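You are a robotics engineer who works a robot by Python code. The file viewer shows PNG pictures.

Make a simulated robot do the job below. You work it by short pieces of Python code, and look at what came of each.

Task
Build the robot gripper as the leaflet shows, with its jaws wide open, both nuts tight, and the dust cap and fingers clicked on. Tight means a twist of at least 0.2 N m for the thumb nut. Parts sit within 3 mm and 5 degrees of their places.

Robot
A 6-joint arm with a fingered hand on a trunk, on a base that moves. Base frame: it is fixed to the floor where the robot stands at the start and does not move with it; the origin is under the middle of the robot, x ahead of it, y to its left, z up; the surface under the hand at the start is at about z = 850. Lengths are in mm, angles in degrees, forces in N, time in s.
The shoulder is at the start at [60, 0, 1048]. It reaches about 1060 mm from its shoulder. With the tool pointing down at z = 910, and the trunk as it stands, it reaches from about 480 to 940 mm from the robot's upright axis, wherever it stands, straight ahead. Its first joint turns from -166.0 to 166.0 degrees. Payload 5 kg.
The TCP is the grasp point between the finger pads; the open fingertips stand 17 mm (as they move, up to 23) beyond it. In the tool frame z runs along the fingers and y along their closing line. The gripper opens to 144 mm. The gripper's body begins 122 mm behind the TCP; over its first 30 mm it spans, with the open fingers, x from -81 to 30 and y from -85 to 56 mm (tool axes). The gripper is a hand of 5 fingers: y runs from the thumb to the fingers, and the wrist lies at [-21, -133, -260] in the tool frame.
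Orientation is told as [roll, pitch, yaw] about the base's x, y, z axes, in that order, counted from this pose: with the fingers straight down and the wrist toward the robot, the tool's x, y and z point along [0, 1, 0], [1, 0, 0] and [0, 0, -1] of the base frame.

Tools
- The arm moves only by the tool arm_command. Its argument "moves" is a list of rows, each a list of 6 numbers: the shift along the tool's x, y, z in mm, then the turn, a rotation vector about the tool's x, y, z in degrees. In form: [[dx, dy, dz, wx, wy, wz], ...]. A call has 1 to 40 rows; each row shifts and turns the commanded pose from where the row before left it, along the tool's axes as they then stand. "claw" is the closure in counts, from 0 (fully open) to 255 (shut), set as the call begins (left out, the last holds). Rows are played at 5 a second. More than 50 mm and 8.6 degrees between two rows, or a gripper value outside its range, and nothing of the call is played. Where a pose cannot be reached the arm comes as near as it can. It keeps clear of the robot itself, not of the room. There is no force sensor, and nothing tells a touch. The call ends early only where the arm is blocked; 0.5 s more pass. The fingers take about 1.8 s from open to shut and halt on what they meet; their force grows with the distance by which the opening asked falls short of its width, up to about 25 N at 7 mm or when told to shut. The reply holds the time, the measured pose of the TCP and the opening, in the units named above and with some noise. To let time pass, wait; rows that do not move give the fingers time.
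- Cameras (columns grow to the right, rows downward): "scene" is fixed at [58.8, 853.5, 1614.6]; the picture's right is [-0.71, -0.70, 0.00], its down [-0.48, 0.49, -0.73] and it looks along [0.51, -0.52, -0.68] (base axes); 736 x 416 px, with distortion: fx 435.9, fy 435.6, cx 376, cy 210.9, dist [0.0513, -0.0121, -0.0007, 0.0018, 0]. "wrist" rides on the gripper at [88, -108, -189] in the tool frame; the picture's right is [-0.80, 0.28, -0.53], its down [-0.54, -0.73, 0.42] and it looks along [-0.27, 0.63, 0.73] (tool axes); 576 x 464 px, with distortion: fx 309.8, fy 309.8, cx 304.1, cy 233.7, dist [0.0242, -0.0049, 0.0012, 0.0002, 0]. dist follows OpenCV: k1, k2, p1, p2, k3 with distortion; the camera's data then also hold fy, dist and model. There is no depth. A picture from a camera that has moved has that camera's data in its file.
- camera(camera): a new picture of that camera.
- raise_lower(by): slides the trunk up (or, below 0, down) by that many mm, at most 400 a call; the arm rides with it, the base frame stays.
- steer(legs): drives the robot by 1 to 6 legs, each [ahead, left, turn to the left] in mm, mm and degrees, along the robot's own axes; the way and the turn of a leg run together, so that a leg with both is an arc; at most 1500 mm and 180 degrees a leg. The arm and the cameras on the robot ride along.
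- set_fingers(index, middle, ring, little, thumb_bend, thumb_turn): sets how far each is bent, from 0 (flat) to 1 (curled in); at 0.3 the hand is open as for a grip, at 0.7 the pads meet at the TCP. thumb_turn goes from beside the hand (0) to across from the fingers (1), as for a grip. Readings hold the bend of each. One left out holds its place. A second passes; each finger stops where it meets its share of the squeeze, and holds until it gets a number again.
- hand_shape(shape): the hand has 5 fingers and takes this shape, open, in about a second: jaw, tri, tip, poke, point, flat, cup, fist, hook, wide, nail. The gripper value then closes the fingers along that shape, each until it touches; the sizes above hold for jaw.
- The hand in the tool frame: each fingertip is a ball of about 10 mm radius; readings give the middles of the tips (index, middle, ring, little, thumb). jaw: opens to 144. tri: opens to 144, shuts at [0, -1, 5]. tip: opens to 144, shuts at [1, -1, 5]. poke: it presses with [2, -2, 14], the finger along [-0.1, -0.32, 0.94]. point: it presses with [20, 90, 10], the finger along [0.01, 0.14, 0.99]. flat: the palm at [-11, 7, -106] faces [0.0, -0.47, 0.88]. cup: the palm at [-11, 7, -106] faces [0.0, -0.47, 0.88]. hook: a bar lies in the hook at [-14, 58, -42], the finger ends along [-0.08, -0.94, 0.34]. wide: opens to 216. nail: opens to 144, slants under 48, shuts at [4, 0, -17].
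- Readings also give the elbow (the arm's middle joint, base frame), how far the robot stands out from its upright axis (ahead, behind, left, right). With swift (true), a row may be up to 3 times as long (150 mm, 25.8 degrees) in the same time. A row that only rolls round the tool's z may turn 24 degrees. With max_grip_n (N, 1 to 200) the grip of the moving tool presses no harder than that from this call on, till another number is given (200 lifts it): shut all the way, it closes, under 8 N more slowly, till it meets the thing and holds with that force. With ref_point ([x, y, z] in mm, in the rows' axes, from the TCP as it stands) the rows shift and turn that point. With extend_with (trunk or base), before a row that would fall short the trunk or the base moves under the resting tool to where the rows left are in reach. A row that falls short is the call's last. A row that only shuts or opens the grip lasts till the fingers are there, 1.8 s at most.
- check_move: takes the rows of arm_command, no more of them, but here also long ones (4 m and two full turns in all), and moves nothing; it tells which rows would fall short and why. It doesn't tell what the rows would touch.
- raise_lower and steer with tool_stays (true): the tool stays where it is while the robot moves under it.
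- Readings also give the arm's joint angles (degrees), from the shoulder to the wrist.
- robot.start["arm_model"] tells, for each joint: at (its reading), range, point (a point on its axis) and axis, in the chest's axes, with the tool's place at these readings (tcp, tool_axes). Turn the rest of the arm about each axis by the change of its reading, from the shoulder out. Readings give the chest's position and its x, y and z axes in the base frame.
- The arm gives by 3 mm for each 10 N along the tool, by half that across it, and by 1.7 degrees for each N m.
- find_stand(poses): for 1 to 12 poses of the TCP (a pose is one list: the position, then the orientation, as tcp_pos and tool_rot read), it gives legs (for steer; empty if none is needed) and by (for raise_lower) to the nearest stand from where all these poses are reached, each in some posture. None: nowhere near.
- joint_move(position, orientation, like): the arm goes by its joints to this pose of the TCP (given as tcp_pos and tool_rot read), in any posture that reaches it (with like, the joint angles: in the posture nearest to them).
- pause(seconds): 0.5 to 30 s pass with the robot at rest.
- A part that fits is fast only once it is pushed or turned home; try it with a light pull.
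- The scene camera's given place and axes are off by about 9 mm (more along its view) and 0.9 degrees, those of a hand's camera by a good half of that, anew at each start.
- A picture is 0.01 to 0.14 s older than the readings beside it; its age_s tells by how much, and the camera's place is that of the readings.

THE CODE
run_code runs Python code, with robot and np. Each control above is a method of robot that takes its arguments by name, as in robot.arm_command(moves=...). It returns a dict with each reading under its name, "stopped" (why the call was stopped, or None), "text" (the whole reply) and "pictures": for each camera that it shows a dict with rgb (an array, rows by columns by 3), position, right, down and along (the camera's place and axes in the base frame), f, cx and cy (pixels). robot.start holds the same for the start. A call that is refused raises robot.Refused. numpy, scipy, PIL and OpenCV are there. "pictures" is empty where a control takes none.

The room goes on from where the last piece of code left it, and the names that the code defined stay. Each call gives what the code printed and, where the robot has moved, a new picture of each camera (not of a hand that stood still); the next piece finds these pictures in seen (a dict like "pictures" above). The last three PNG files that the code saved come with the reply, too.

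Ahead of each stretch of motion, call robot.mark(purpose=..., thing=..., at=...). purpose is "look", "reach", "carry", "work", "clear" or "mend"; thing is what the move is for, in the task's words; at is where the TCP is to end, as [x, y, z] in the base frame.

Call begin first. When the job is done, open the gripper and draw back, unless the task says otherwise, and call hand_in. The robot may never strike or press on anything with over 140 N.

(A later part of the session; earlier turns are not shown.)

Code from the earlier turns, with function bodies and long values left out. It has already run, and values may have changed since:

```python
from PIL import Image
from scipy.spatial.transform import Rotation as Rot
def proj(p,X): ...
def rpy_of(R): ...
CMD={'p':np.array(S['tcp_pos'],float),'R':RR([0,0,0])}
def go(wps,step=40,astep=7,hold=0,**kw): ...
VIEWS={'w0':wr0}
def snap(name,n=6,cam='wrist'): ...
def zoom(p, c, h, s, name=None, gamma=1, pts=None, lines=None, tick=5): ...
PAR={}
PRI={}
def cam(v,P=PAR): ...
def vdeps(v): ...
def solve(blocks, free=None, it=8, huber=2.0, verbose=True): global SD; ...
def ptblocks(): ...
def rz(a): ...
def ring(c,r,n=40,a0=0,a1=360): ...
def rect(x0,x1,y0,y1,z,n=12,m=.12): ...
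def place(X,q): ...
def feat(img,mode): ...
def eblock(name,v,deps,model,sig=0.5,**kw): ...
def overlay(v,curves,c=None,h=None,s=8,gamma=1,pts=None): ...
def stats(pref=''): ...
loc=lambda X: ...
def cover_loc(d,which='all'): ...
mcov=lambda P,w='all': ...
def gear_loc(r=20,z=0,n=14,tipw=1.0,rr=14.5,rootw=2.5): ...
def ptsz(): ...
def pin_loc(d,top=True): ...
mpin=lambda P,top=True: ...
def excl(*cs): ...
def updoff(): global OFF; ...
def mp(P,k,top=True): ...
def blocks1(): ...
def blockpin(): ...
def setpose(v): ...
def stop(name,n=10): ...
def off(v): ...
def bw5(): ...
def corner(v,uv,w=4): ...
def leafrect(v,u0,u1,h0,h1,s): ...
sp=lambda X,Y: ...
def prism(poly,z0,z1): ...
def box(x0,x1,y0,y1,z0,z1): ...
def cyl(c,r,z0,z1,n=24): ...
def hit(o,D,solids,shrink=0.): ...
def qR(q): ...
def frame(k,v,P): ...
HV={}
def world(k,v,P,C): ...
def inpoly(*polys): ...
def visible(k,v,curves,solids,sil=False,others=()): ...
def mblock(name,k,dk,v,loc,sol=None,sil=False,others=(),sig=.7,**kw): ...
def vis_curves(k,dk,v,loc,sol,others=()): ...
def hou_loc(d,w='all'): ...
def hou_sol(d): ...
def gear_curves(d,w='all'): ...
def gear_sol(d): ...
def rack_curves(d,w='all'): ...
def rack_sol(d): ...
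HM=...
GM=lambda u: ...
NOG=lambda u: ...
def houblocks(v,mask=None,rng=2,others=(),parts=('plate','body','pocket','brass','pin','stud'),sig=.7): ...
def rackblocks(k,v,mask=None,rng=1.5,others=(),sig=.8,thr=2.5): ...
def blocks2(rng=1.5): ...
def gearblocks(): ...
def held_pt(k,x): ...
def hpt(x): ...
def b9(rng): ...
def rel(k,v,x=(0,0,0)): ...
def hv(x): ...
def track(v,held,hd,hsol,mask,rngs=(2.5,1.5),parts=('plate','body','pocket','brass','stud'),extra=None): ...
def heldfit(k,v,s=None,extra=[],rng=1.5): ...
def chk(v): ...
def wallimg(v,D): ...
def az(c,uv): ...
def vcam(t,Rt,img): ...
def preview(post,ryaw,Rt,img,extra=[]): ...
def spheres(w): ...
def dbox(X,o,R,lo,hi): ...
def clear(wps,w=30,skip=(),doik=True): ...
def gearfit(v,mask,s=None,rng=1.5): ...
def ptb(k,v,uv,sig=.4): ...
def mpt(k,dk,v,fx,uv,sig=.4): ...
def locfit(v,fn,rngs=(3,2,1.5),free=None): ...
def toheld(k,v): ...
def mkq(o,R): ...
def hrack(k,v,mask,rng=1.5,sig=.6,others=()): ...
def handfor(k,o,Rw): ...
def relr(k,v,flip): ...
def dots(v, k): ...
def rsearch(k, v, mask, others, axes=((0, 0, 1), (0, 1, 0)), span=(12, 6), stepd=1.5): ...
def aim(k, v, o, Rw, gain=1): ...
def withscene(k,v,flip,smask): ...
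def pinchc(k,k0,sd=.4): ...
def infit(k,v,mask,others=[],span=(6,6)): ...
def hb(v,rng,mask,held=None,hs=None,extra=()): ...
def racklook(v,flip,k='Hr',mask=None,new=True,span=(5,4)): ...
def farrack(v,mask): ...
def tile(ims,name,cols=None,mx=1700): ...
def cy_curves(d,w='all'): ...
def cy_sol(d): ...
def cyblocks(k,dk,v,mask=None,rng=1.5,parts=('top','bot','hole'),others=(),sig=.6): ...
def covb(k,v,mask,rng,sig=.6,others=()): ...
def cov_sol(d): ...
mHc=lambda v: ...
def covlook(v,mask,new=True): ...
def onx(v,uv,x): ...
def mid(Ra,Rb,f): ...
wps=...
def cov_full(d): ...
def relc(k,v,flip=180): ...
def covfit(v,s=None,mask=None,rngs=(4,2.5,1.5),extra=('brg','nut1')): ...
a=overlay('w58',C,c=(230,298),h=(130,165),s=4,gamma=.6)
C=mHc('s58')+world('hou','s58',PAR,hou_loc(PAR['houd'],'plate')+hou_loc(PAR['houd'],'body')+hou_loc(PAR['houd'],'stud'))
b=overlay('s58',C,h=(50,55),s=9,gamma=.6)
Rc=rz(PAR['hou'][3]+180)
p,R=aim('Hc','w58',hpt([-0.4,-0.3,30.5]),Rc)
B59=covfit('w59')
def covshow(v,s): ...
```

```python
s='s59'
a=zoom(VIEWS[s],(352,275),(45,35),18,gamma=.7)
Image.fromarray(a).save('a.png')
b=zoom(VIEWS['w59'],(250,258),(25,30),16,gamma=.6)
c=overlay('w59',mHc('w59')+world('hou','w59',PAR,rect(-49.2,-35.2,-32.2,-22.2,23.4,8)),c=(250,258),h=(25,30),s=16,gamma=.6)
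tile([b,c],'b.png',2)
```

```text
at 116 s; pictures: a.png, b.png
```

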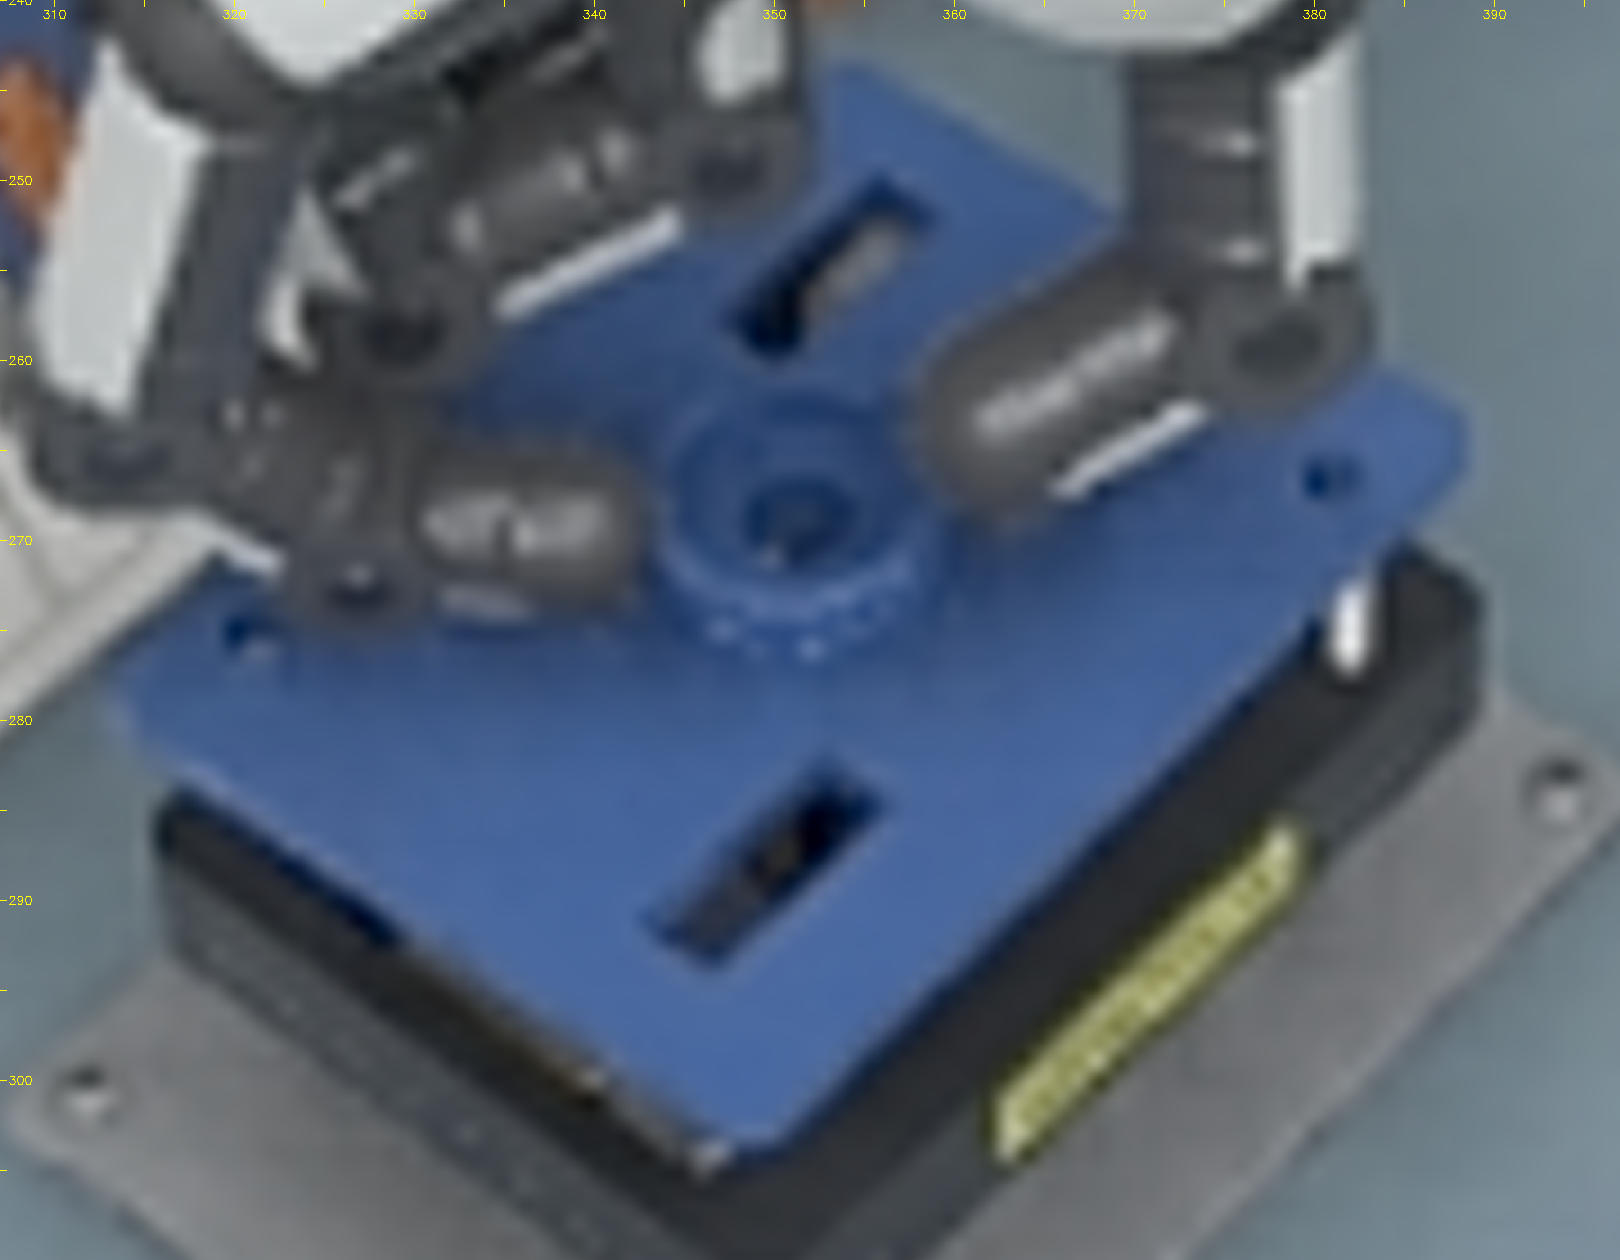

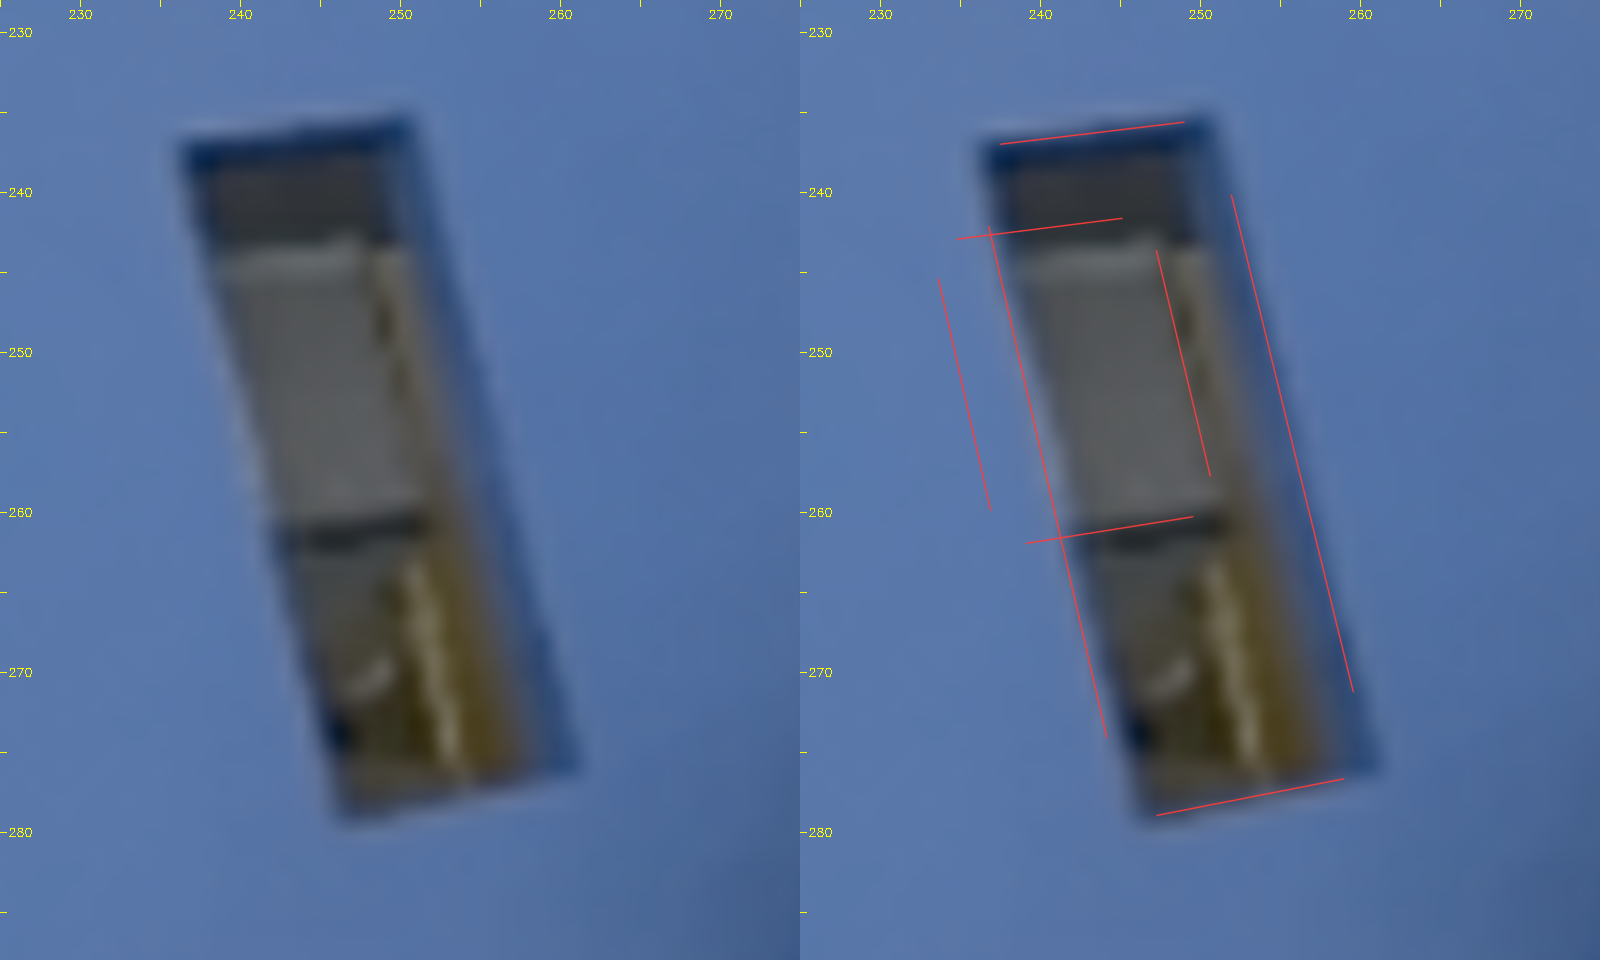

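```python
def slots(d): return rect(d[5],d[6],d[7],d[8],0,20)+rect(-d[6],-d[5],-d[8],-d[7],0,20)
def ptblock(k,v,loc,uv,sig=.3):
    loc=np.array(loc,float).reshape(-1,3); uv=np.array(uv,float).reshape(-1,2)
    def f(P):
        o,R=frame(k,v,P); return ((proj(cam(v,P),loc@R.T+o).reshape(-1,2)-uv)/sig).ravel()
    return ('pt'+k+v,[k]+vdeps(v)+(vdeps(HV[v]) if v in HV and k[0]=='H' else []),f)
Bs=[mblock('sl','Hc','covd','s59',slots,None,mode='gray',rng=1.6,sig=.35,thr=3),
    ptblock('Hc','s59',[(46,-40,-1),(-46,40,-1)],[(320.8,275.4),(380.9,266.6)],.25)]
print([np.round(b[2](PAR).mean(),2) for b in Bs], Bs[1][2](PAR)*.25)
keep={k:PAR[k].copy() for k in('Hc','d_w59')}
# scene only: translation of the cover
PRI['Hc']=(PAR['Hc'].copy(),np.array([2,2,2,.3,.5,.5]))
solve(B59+Bs,free=['Hc','d_w59'],it=6); print(PAR['Hc'].round(2),PAR['d_w59'].round(2),relc('Hc','w59'))
print(Bs[1][2](PAR)*.25)
Bs=[mblock('sl','Hc','covd','s59',slots,None,mode='gray',rng=1.2,sig=.15,thr=3),
    ptblock('Hc','s59',[(46,-40,-1),(-46,40,-1)],[(320.8,275.4),(380.9,266.6)],.15)]
PRI['Hc']=(PAR['Hc'].copy(),np.array([2,2,2,3,3,3]))
solve(B59+Bs,free=['Hc','d_w59'],it=6); print(PAR['Hc'].round(2),PAR['d_w59'].round(2),relc('Hc','w59'))
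print(Bs[1][2](PAR)*.15)
covshow('w59','s59')
```

```text
[np.float64(-0.71), np.float64(1.27)] [ 0.91588546 -0.9965343   0.74072527  0.61074848]
cost 411.2
[-2.95  2.83  5.27 40.32 -3.42 -6.87] [ 0.43 -0.57 -0.67  0.01  0.03 -0.  ] [-1.26  0.25 30.21 -0.12  0.31  0.23]
[ 0.82926718 -0.65848223  0.6037995   0.72761803]
cost 518.4
[-2.79  2.76  4.8  40.59 -2.71 -6.83] [ 0.54 -0.4  -0.65 -0.06  0.09  0.02] [-1.48  0.48 29.75 -0.75  0.68  0.48]
[ 0.70631851 -0.35481323  0.42803959  0.74215753]
at 116 s; pictures: a.png, b.png
```

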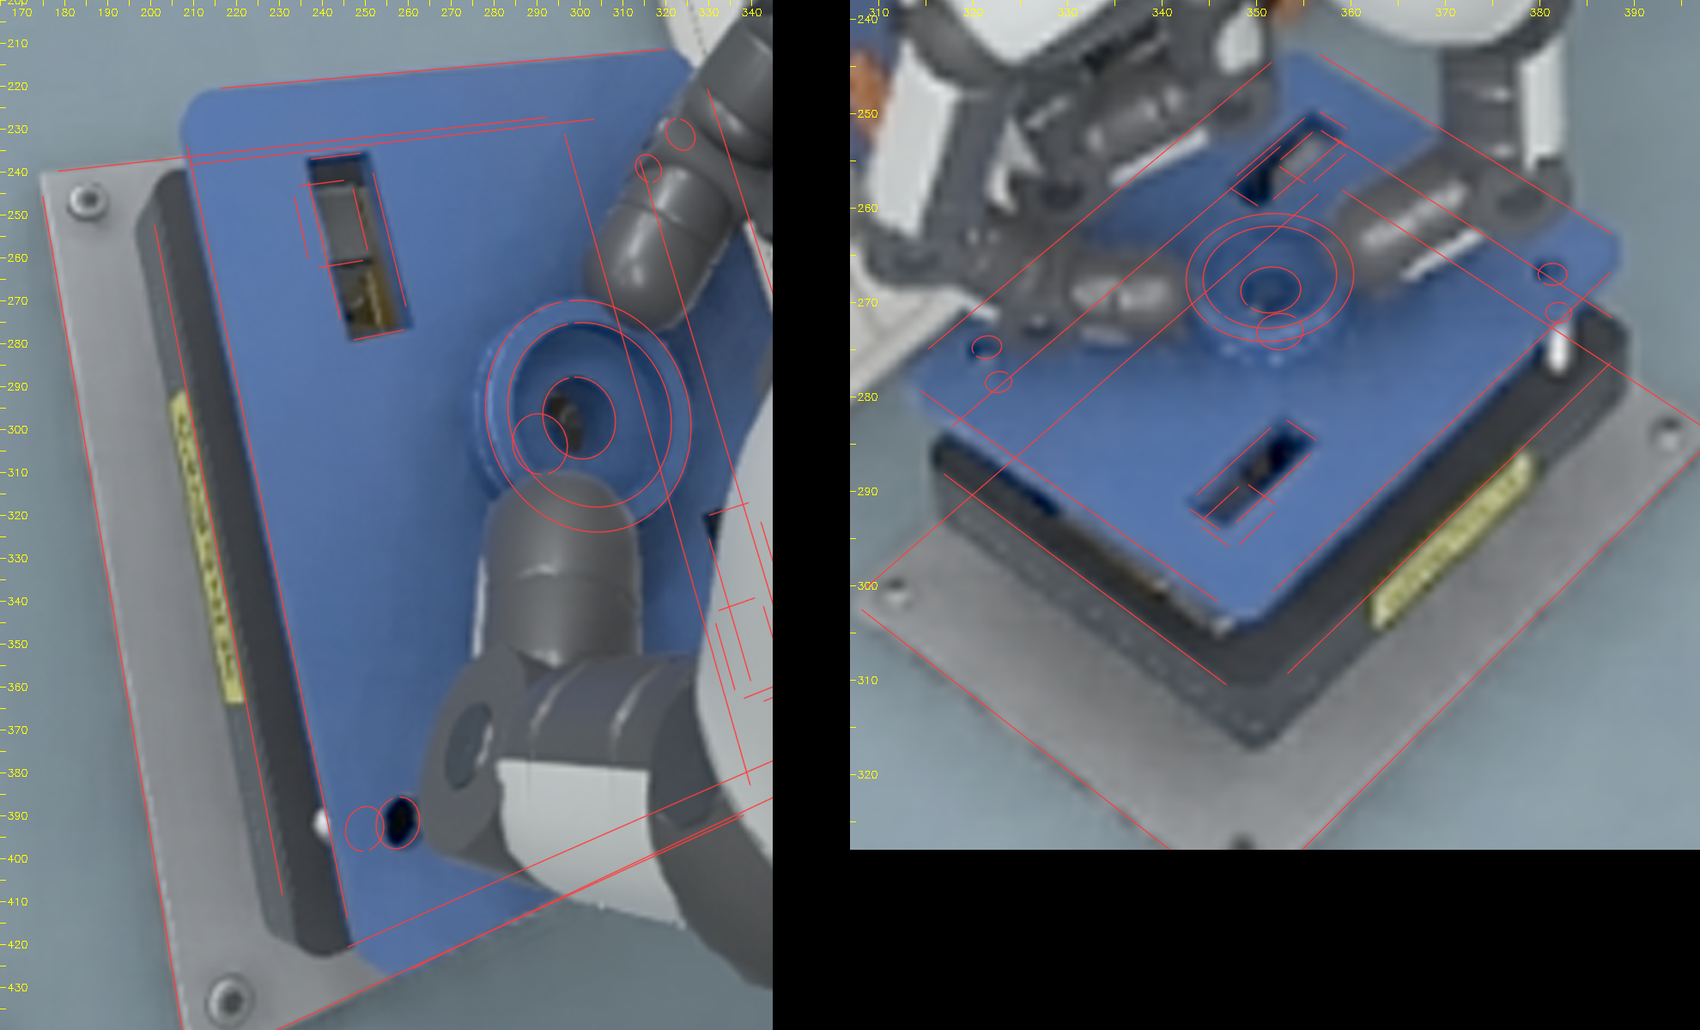

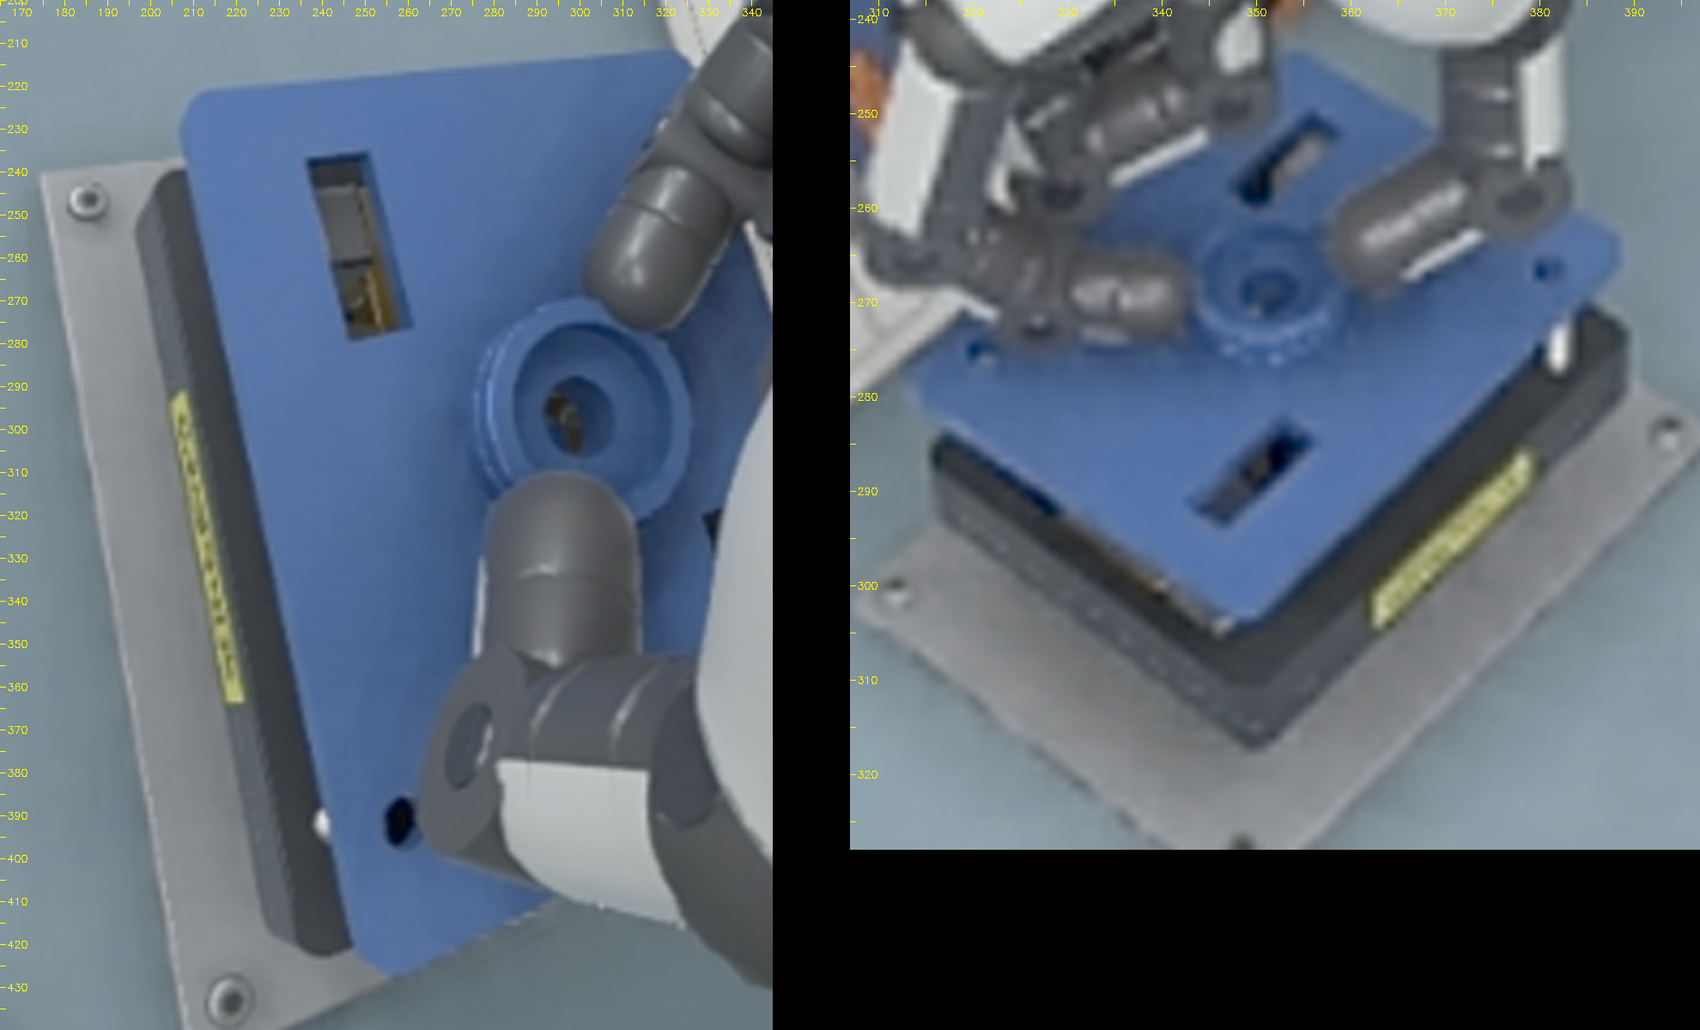

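```python
R=rz(-0.3)@CMD['R']
p0=CMD['p']+hv([1.2,-0.5,-1.5]); p1=p0+[0,0,-5.8]
go([(p0,R,3),(p1,R,2)],hold=1)
stop('w60'); snap('s60',8,'scene'); HV['s60']='w60'
def covfit2(v,s):
    B=covfit(v,extra=('brg',))
    for rng in (1.6,1.2):
        Bs=[mblock('sl','Hc','covd',s,slots,None,mode='gray',rng=rng,sig=.2,thr=3)]
        solve(B+Bs,free=['Hc','d_'+v],it=5,verbose=False)
    print('joint',PAR['Hc'].round(2),PAR['d_'+v].round(2),relc('Hc',v))
covfit2('w60','s60'); covshow('w60','s60')
```

```text
t 117.2 stop None tcp [492.3, 472.9, 917.5] [3.7, 6.8, 54.2] cmd [492.4 475.5 915.2] [ 3.8  6.8 54. ] w 25.9 J [-42.4, 22.0, 0.0, 97.6, 7.2, 37.3, -32.0]
w60 t [493.71 473.68 917.13] [ 3.71  6.85 54.2 ] read-cmd [-0.1 -2.6  2.3] cam-cmd [ 1.5 -2.   3.5] tips [2.4, 22.5, -15.8] [2.4, -27.0, -18.7]
w60 Hc [-3.1   2.66  5.86 40.5  -5.13 -6.92] d [ 0.38 -0.03 -0.85  0.02 -0.04 -0.01] rel [ 0.08 -0.99 23.24  1.17 -0.87  0.44]
joint [-3.09  2.6   5.55 40.66 -4.29 -6.9 ] [ 0.51 -0.08 -0.67 -0.    0.04  0.02] [ 0.18 -0.84 23.12  0.44 -0.36  0.59]
at 117 s; pictures: scene, wrist, a.png, b.png
```

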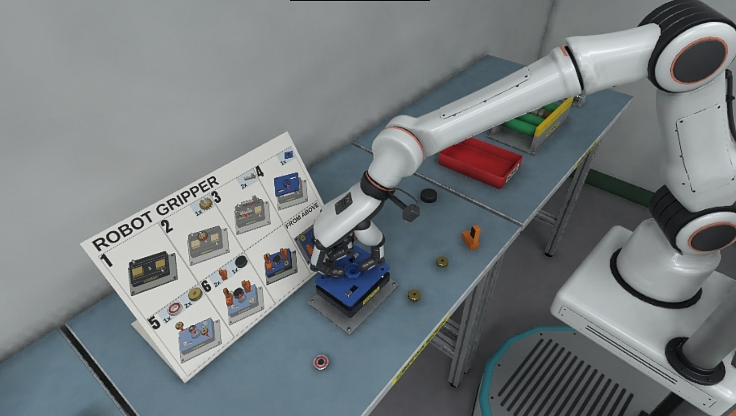

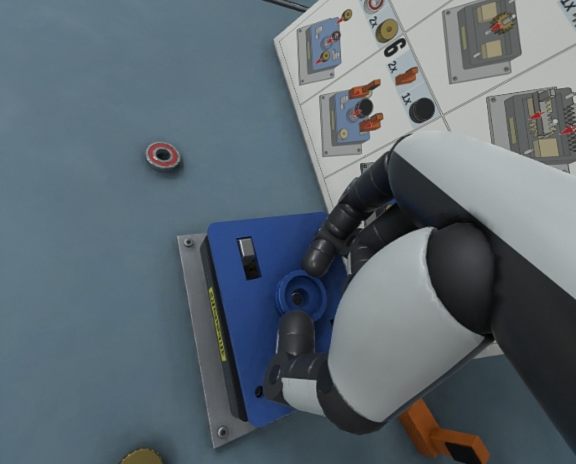

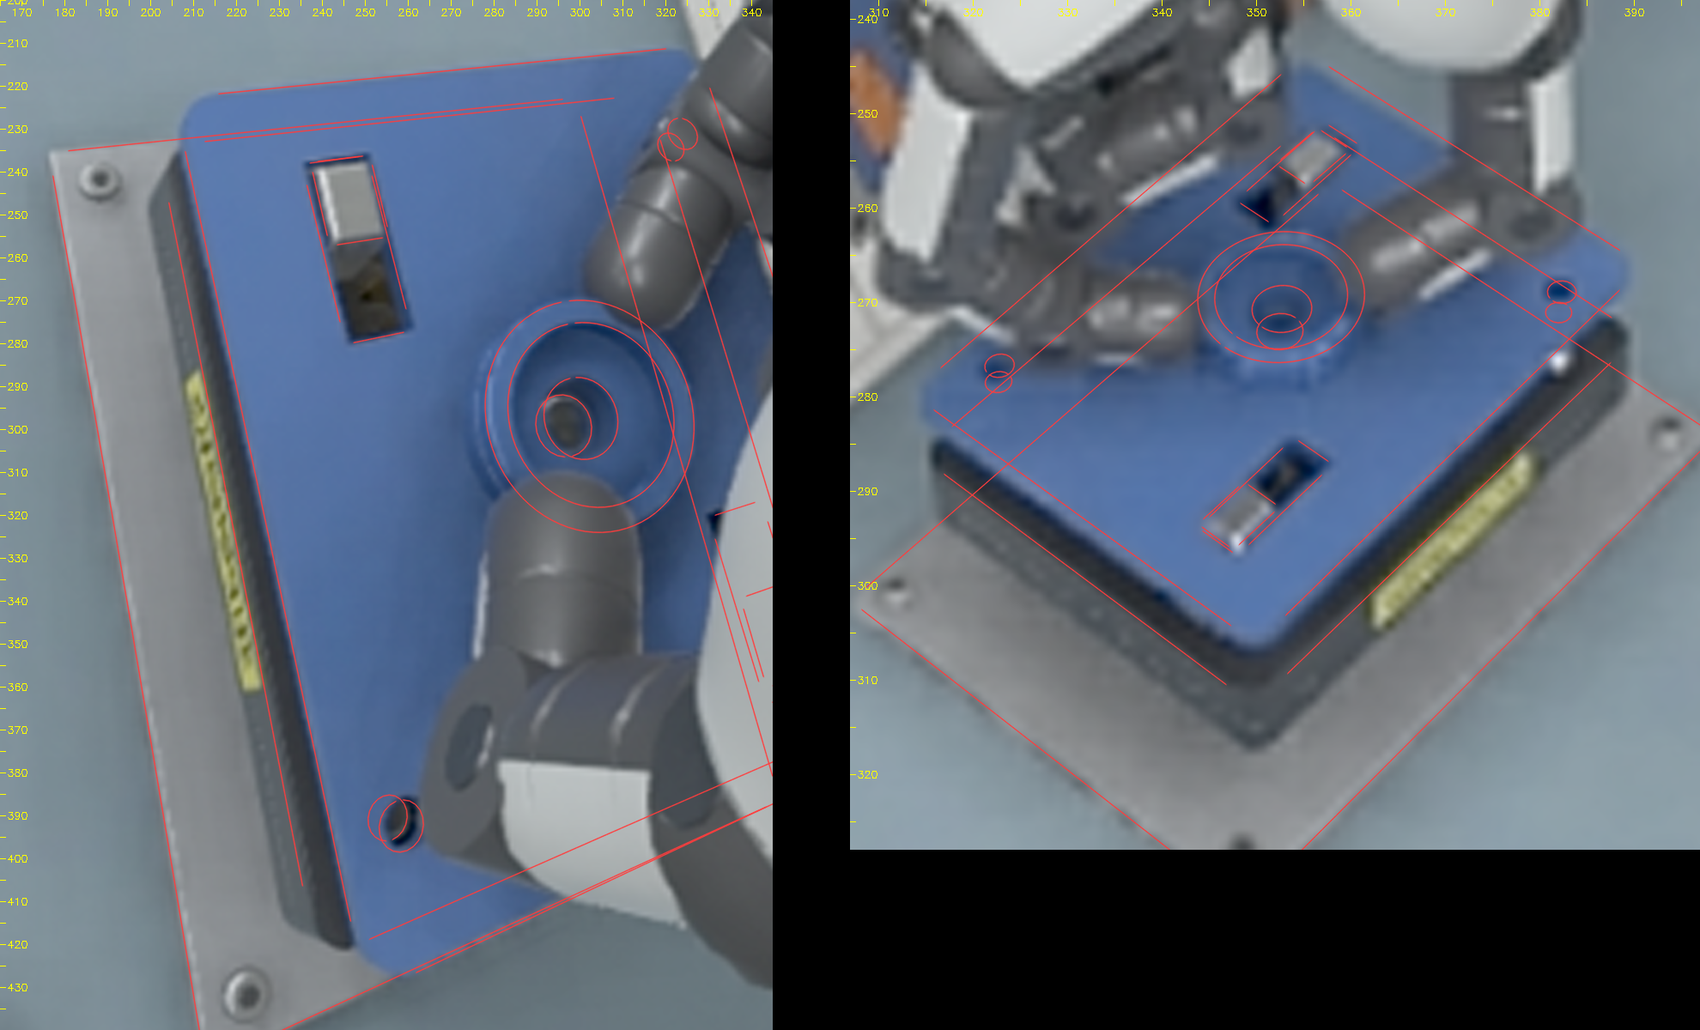

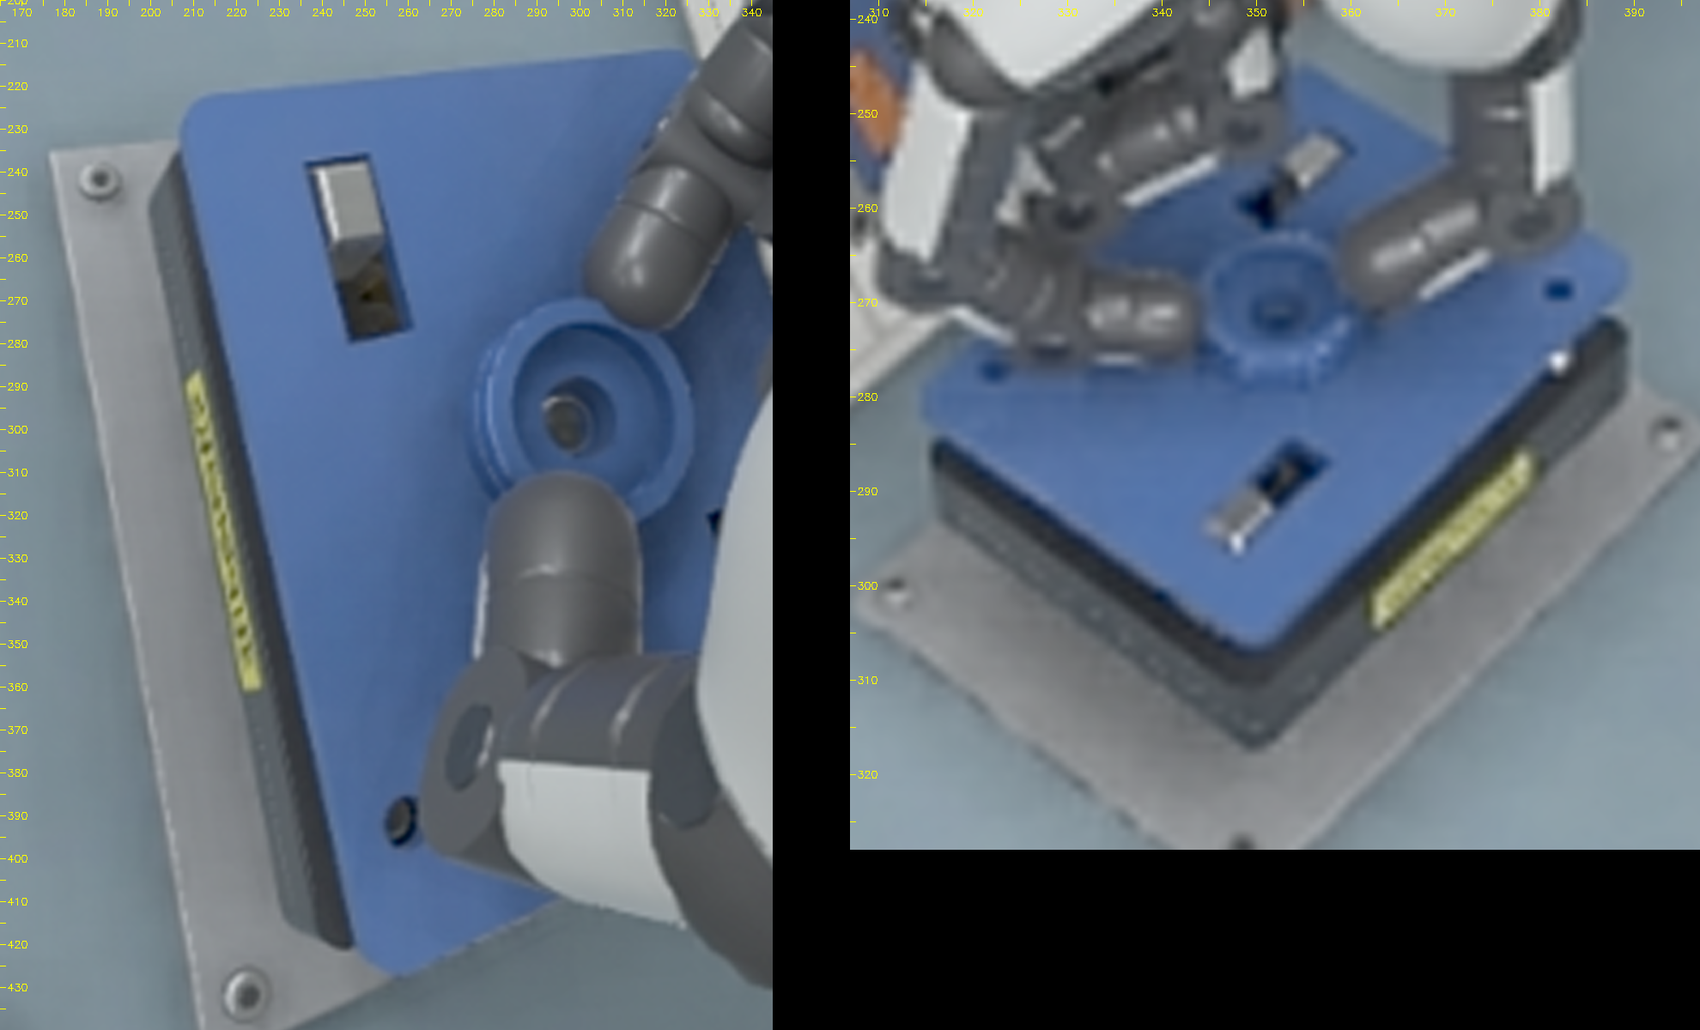

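```python
p1=CMD['p']+hv([-0.2,0.4,-8])
go([(p1,rz(-0.2)@CMD['R'],2)],hold=1)
stop('w61'); snap('s61',8,'scene'); HV['s61']='w61'
covfit2('w61','s61'); covshow('w61','s61')
```

```text
t 118.5 stop None tcp [493.4, 474.9, 911.1] [3.8, 6.9, 53.9] cmd [492.8 475.7 907.2] [ 3.8  6.8 53.8] w 25.4 J [-42.5, 22.7, 0.0, 98.0, 7.7, 36.2, -31.5]
w61 t [494.03 474.61 909.02] [ 3.7   6.82 53.72] read-cmd [ 0.6 -0.8  3.9] cam-cmd [ 0.6 -1.6  1.6] tips [2.4, 22.5, -15.8] [2.8, -27.1, -17.4]
w61 Hc [-3.71  2.46  6.47 39.88 -8.68 -6.28] d [ 0.17 -0.2  -0.74  0.01 -0.01  0.03] rel [-0.13 -0.98 15.91  3.49 -3.6  -0.48]
joint [-3.4   2.33  5.79 40.02 -8.27 -6.44] [ 0.29  0.11 -0.97 -0.05  0.03  0.05] [-0.55 -0.63 14.97  3.23 -3.29 -0.34]
at 119 s; pictures: scene, wrist, a.png, b.png
```

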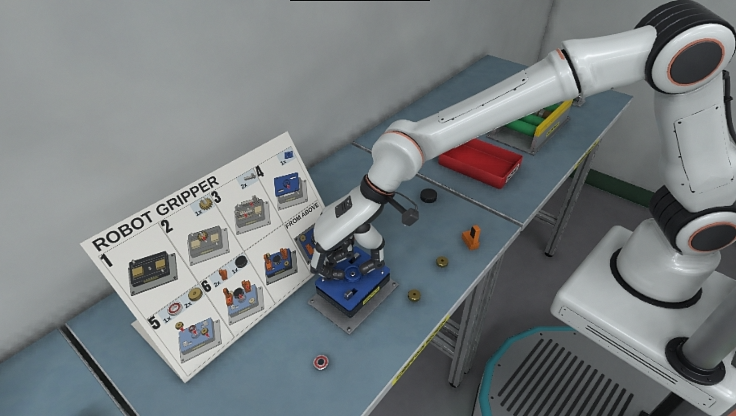

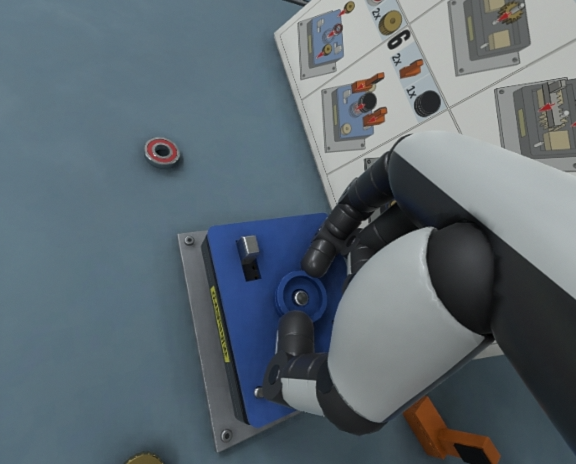

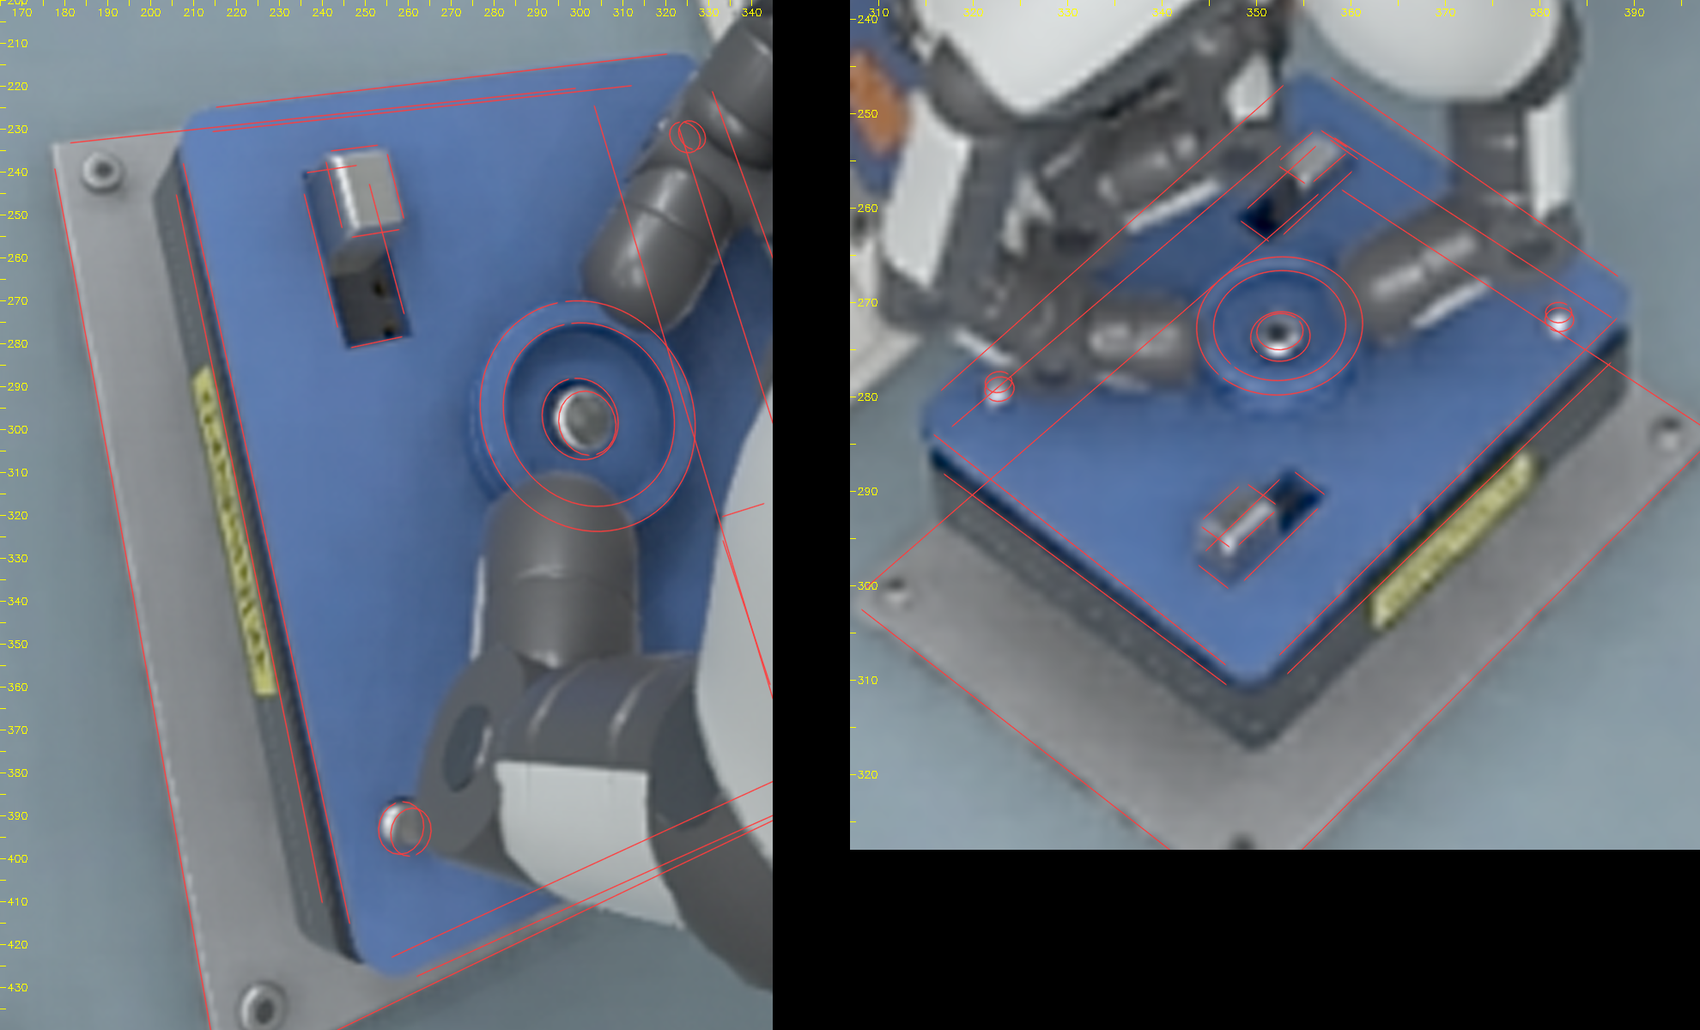

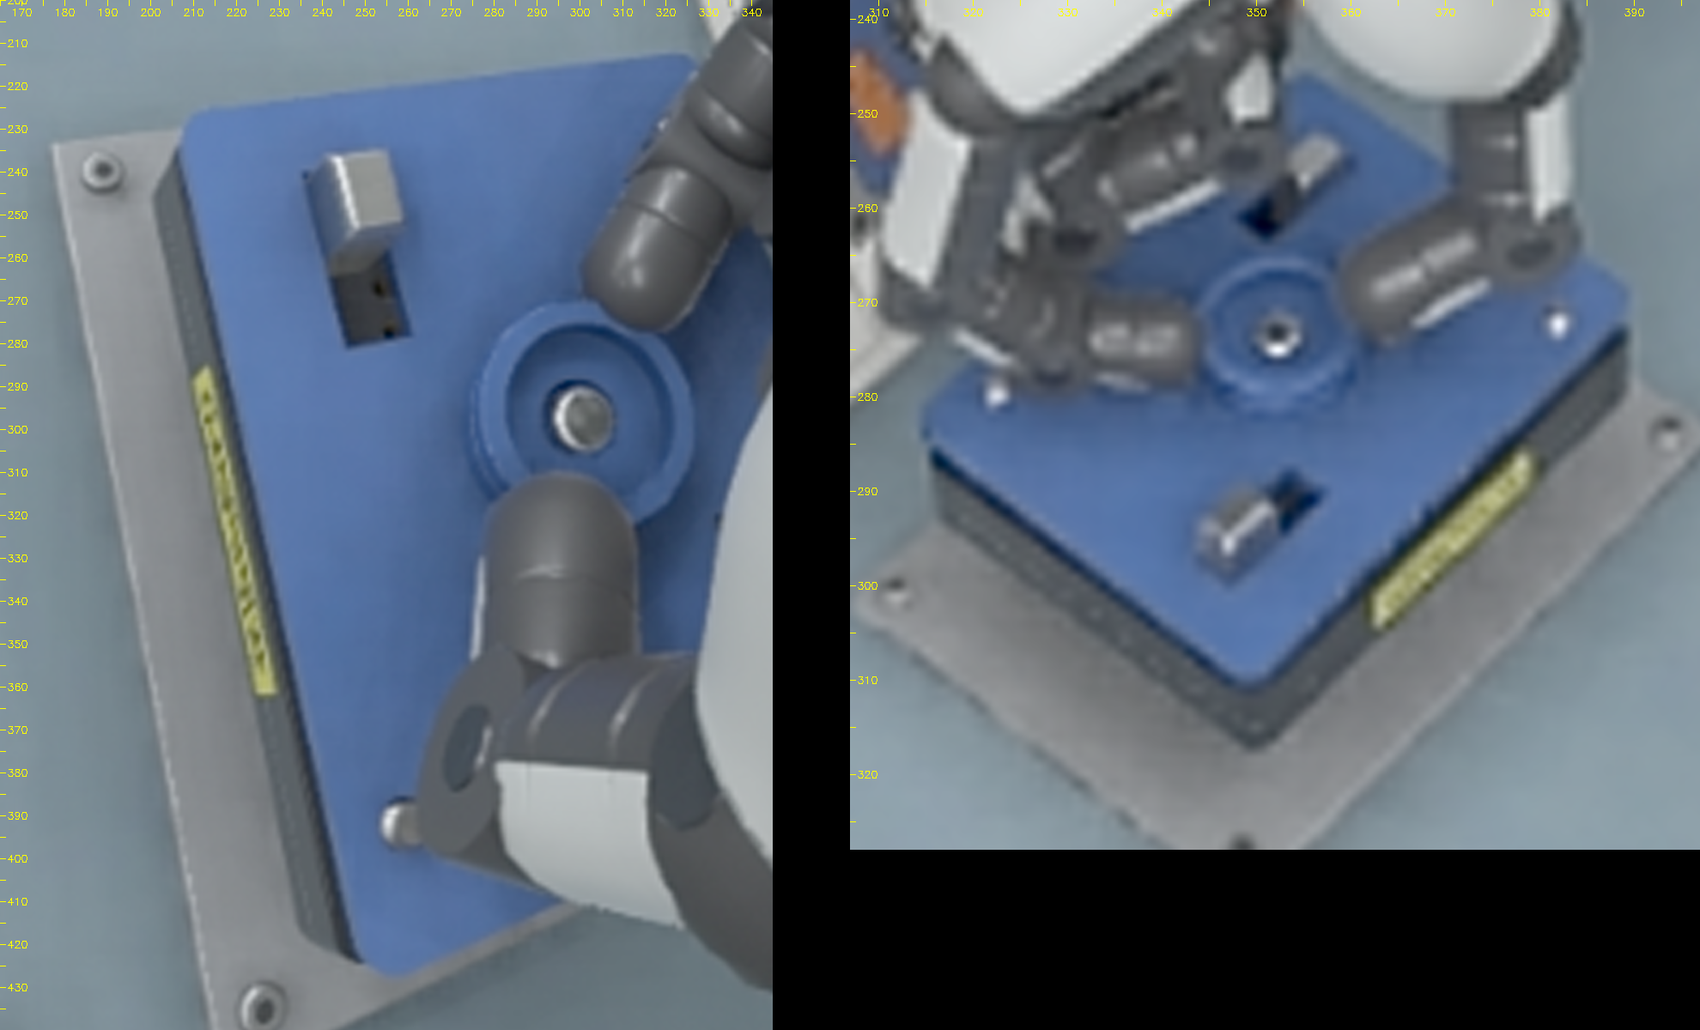

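```python
p1=CMD['p']+hv([0.2,0.5,-12.3])
go([(p1,None,2.1)],hold=1)
stop('w62'); snap('s62',8,'scene'); HV['s62']='w62'
PAR['Hc'][4]=-4
covfit('w62',rngs=(6,4,2.5),extra=('brg',))
covfit2('w62','s62'); covshow('w62','s62')
```

```text
t 120.0 stop None tcp [492.2, 475.7, 901.8] [3.8, 6.3, 53.8] cmd [493.3 475.6 894.9] [ 3.8  6.8 53.8] w 25.0 J [-42.4, 23.2, 0.0, 98.7, 9.2, 34.2, -32.1]
w62 t [494.19 474.99 899.36] [ 3.71  6.39 53.79] read-cmd [-1.1  0.1  6.9] cam-cmd [ 1.3 -1.   6.5] tips [2.4, 22.5, -15.8] [3.3, -28.3, -17.0]
w62 Hc [-3.72  2.55  5.36 39.86 -5.92 -7.1 ] d [ 0.8  -0.19  0.4   0.05 -0.   -0.04] rel [-0.42 -0.42  6.27  2.16 -0.83 -0.61]
w62 Hc [-3.56  2.45  5.13 39.89 -5.72 -7.03] d [ 0.8  -0.16  0.34  0.03 -0.   -0.03] rel [-0.5  -0.26  5.95  1.96 -0.77 -0.59]
joint [-3.57  2.44  5.12 40.   -5.53 -7.05] [ 0.88 -0.2   0.47  0.03  0.02 -0.  ] [-0.43 -0.18  6.08  1.82 -0.65 -0.45]
at 120 s; pictures: scene, wrist, a.png, b.png
```

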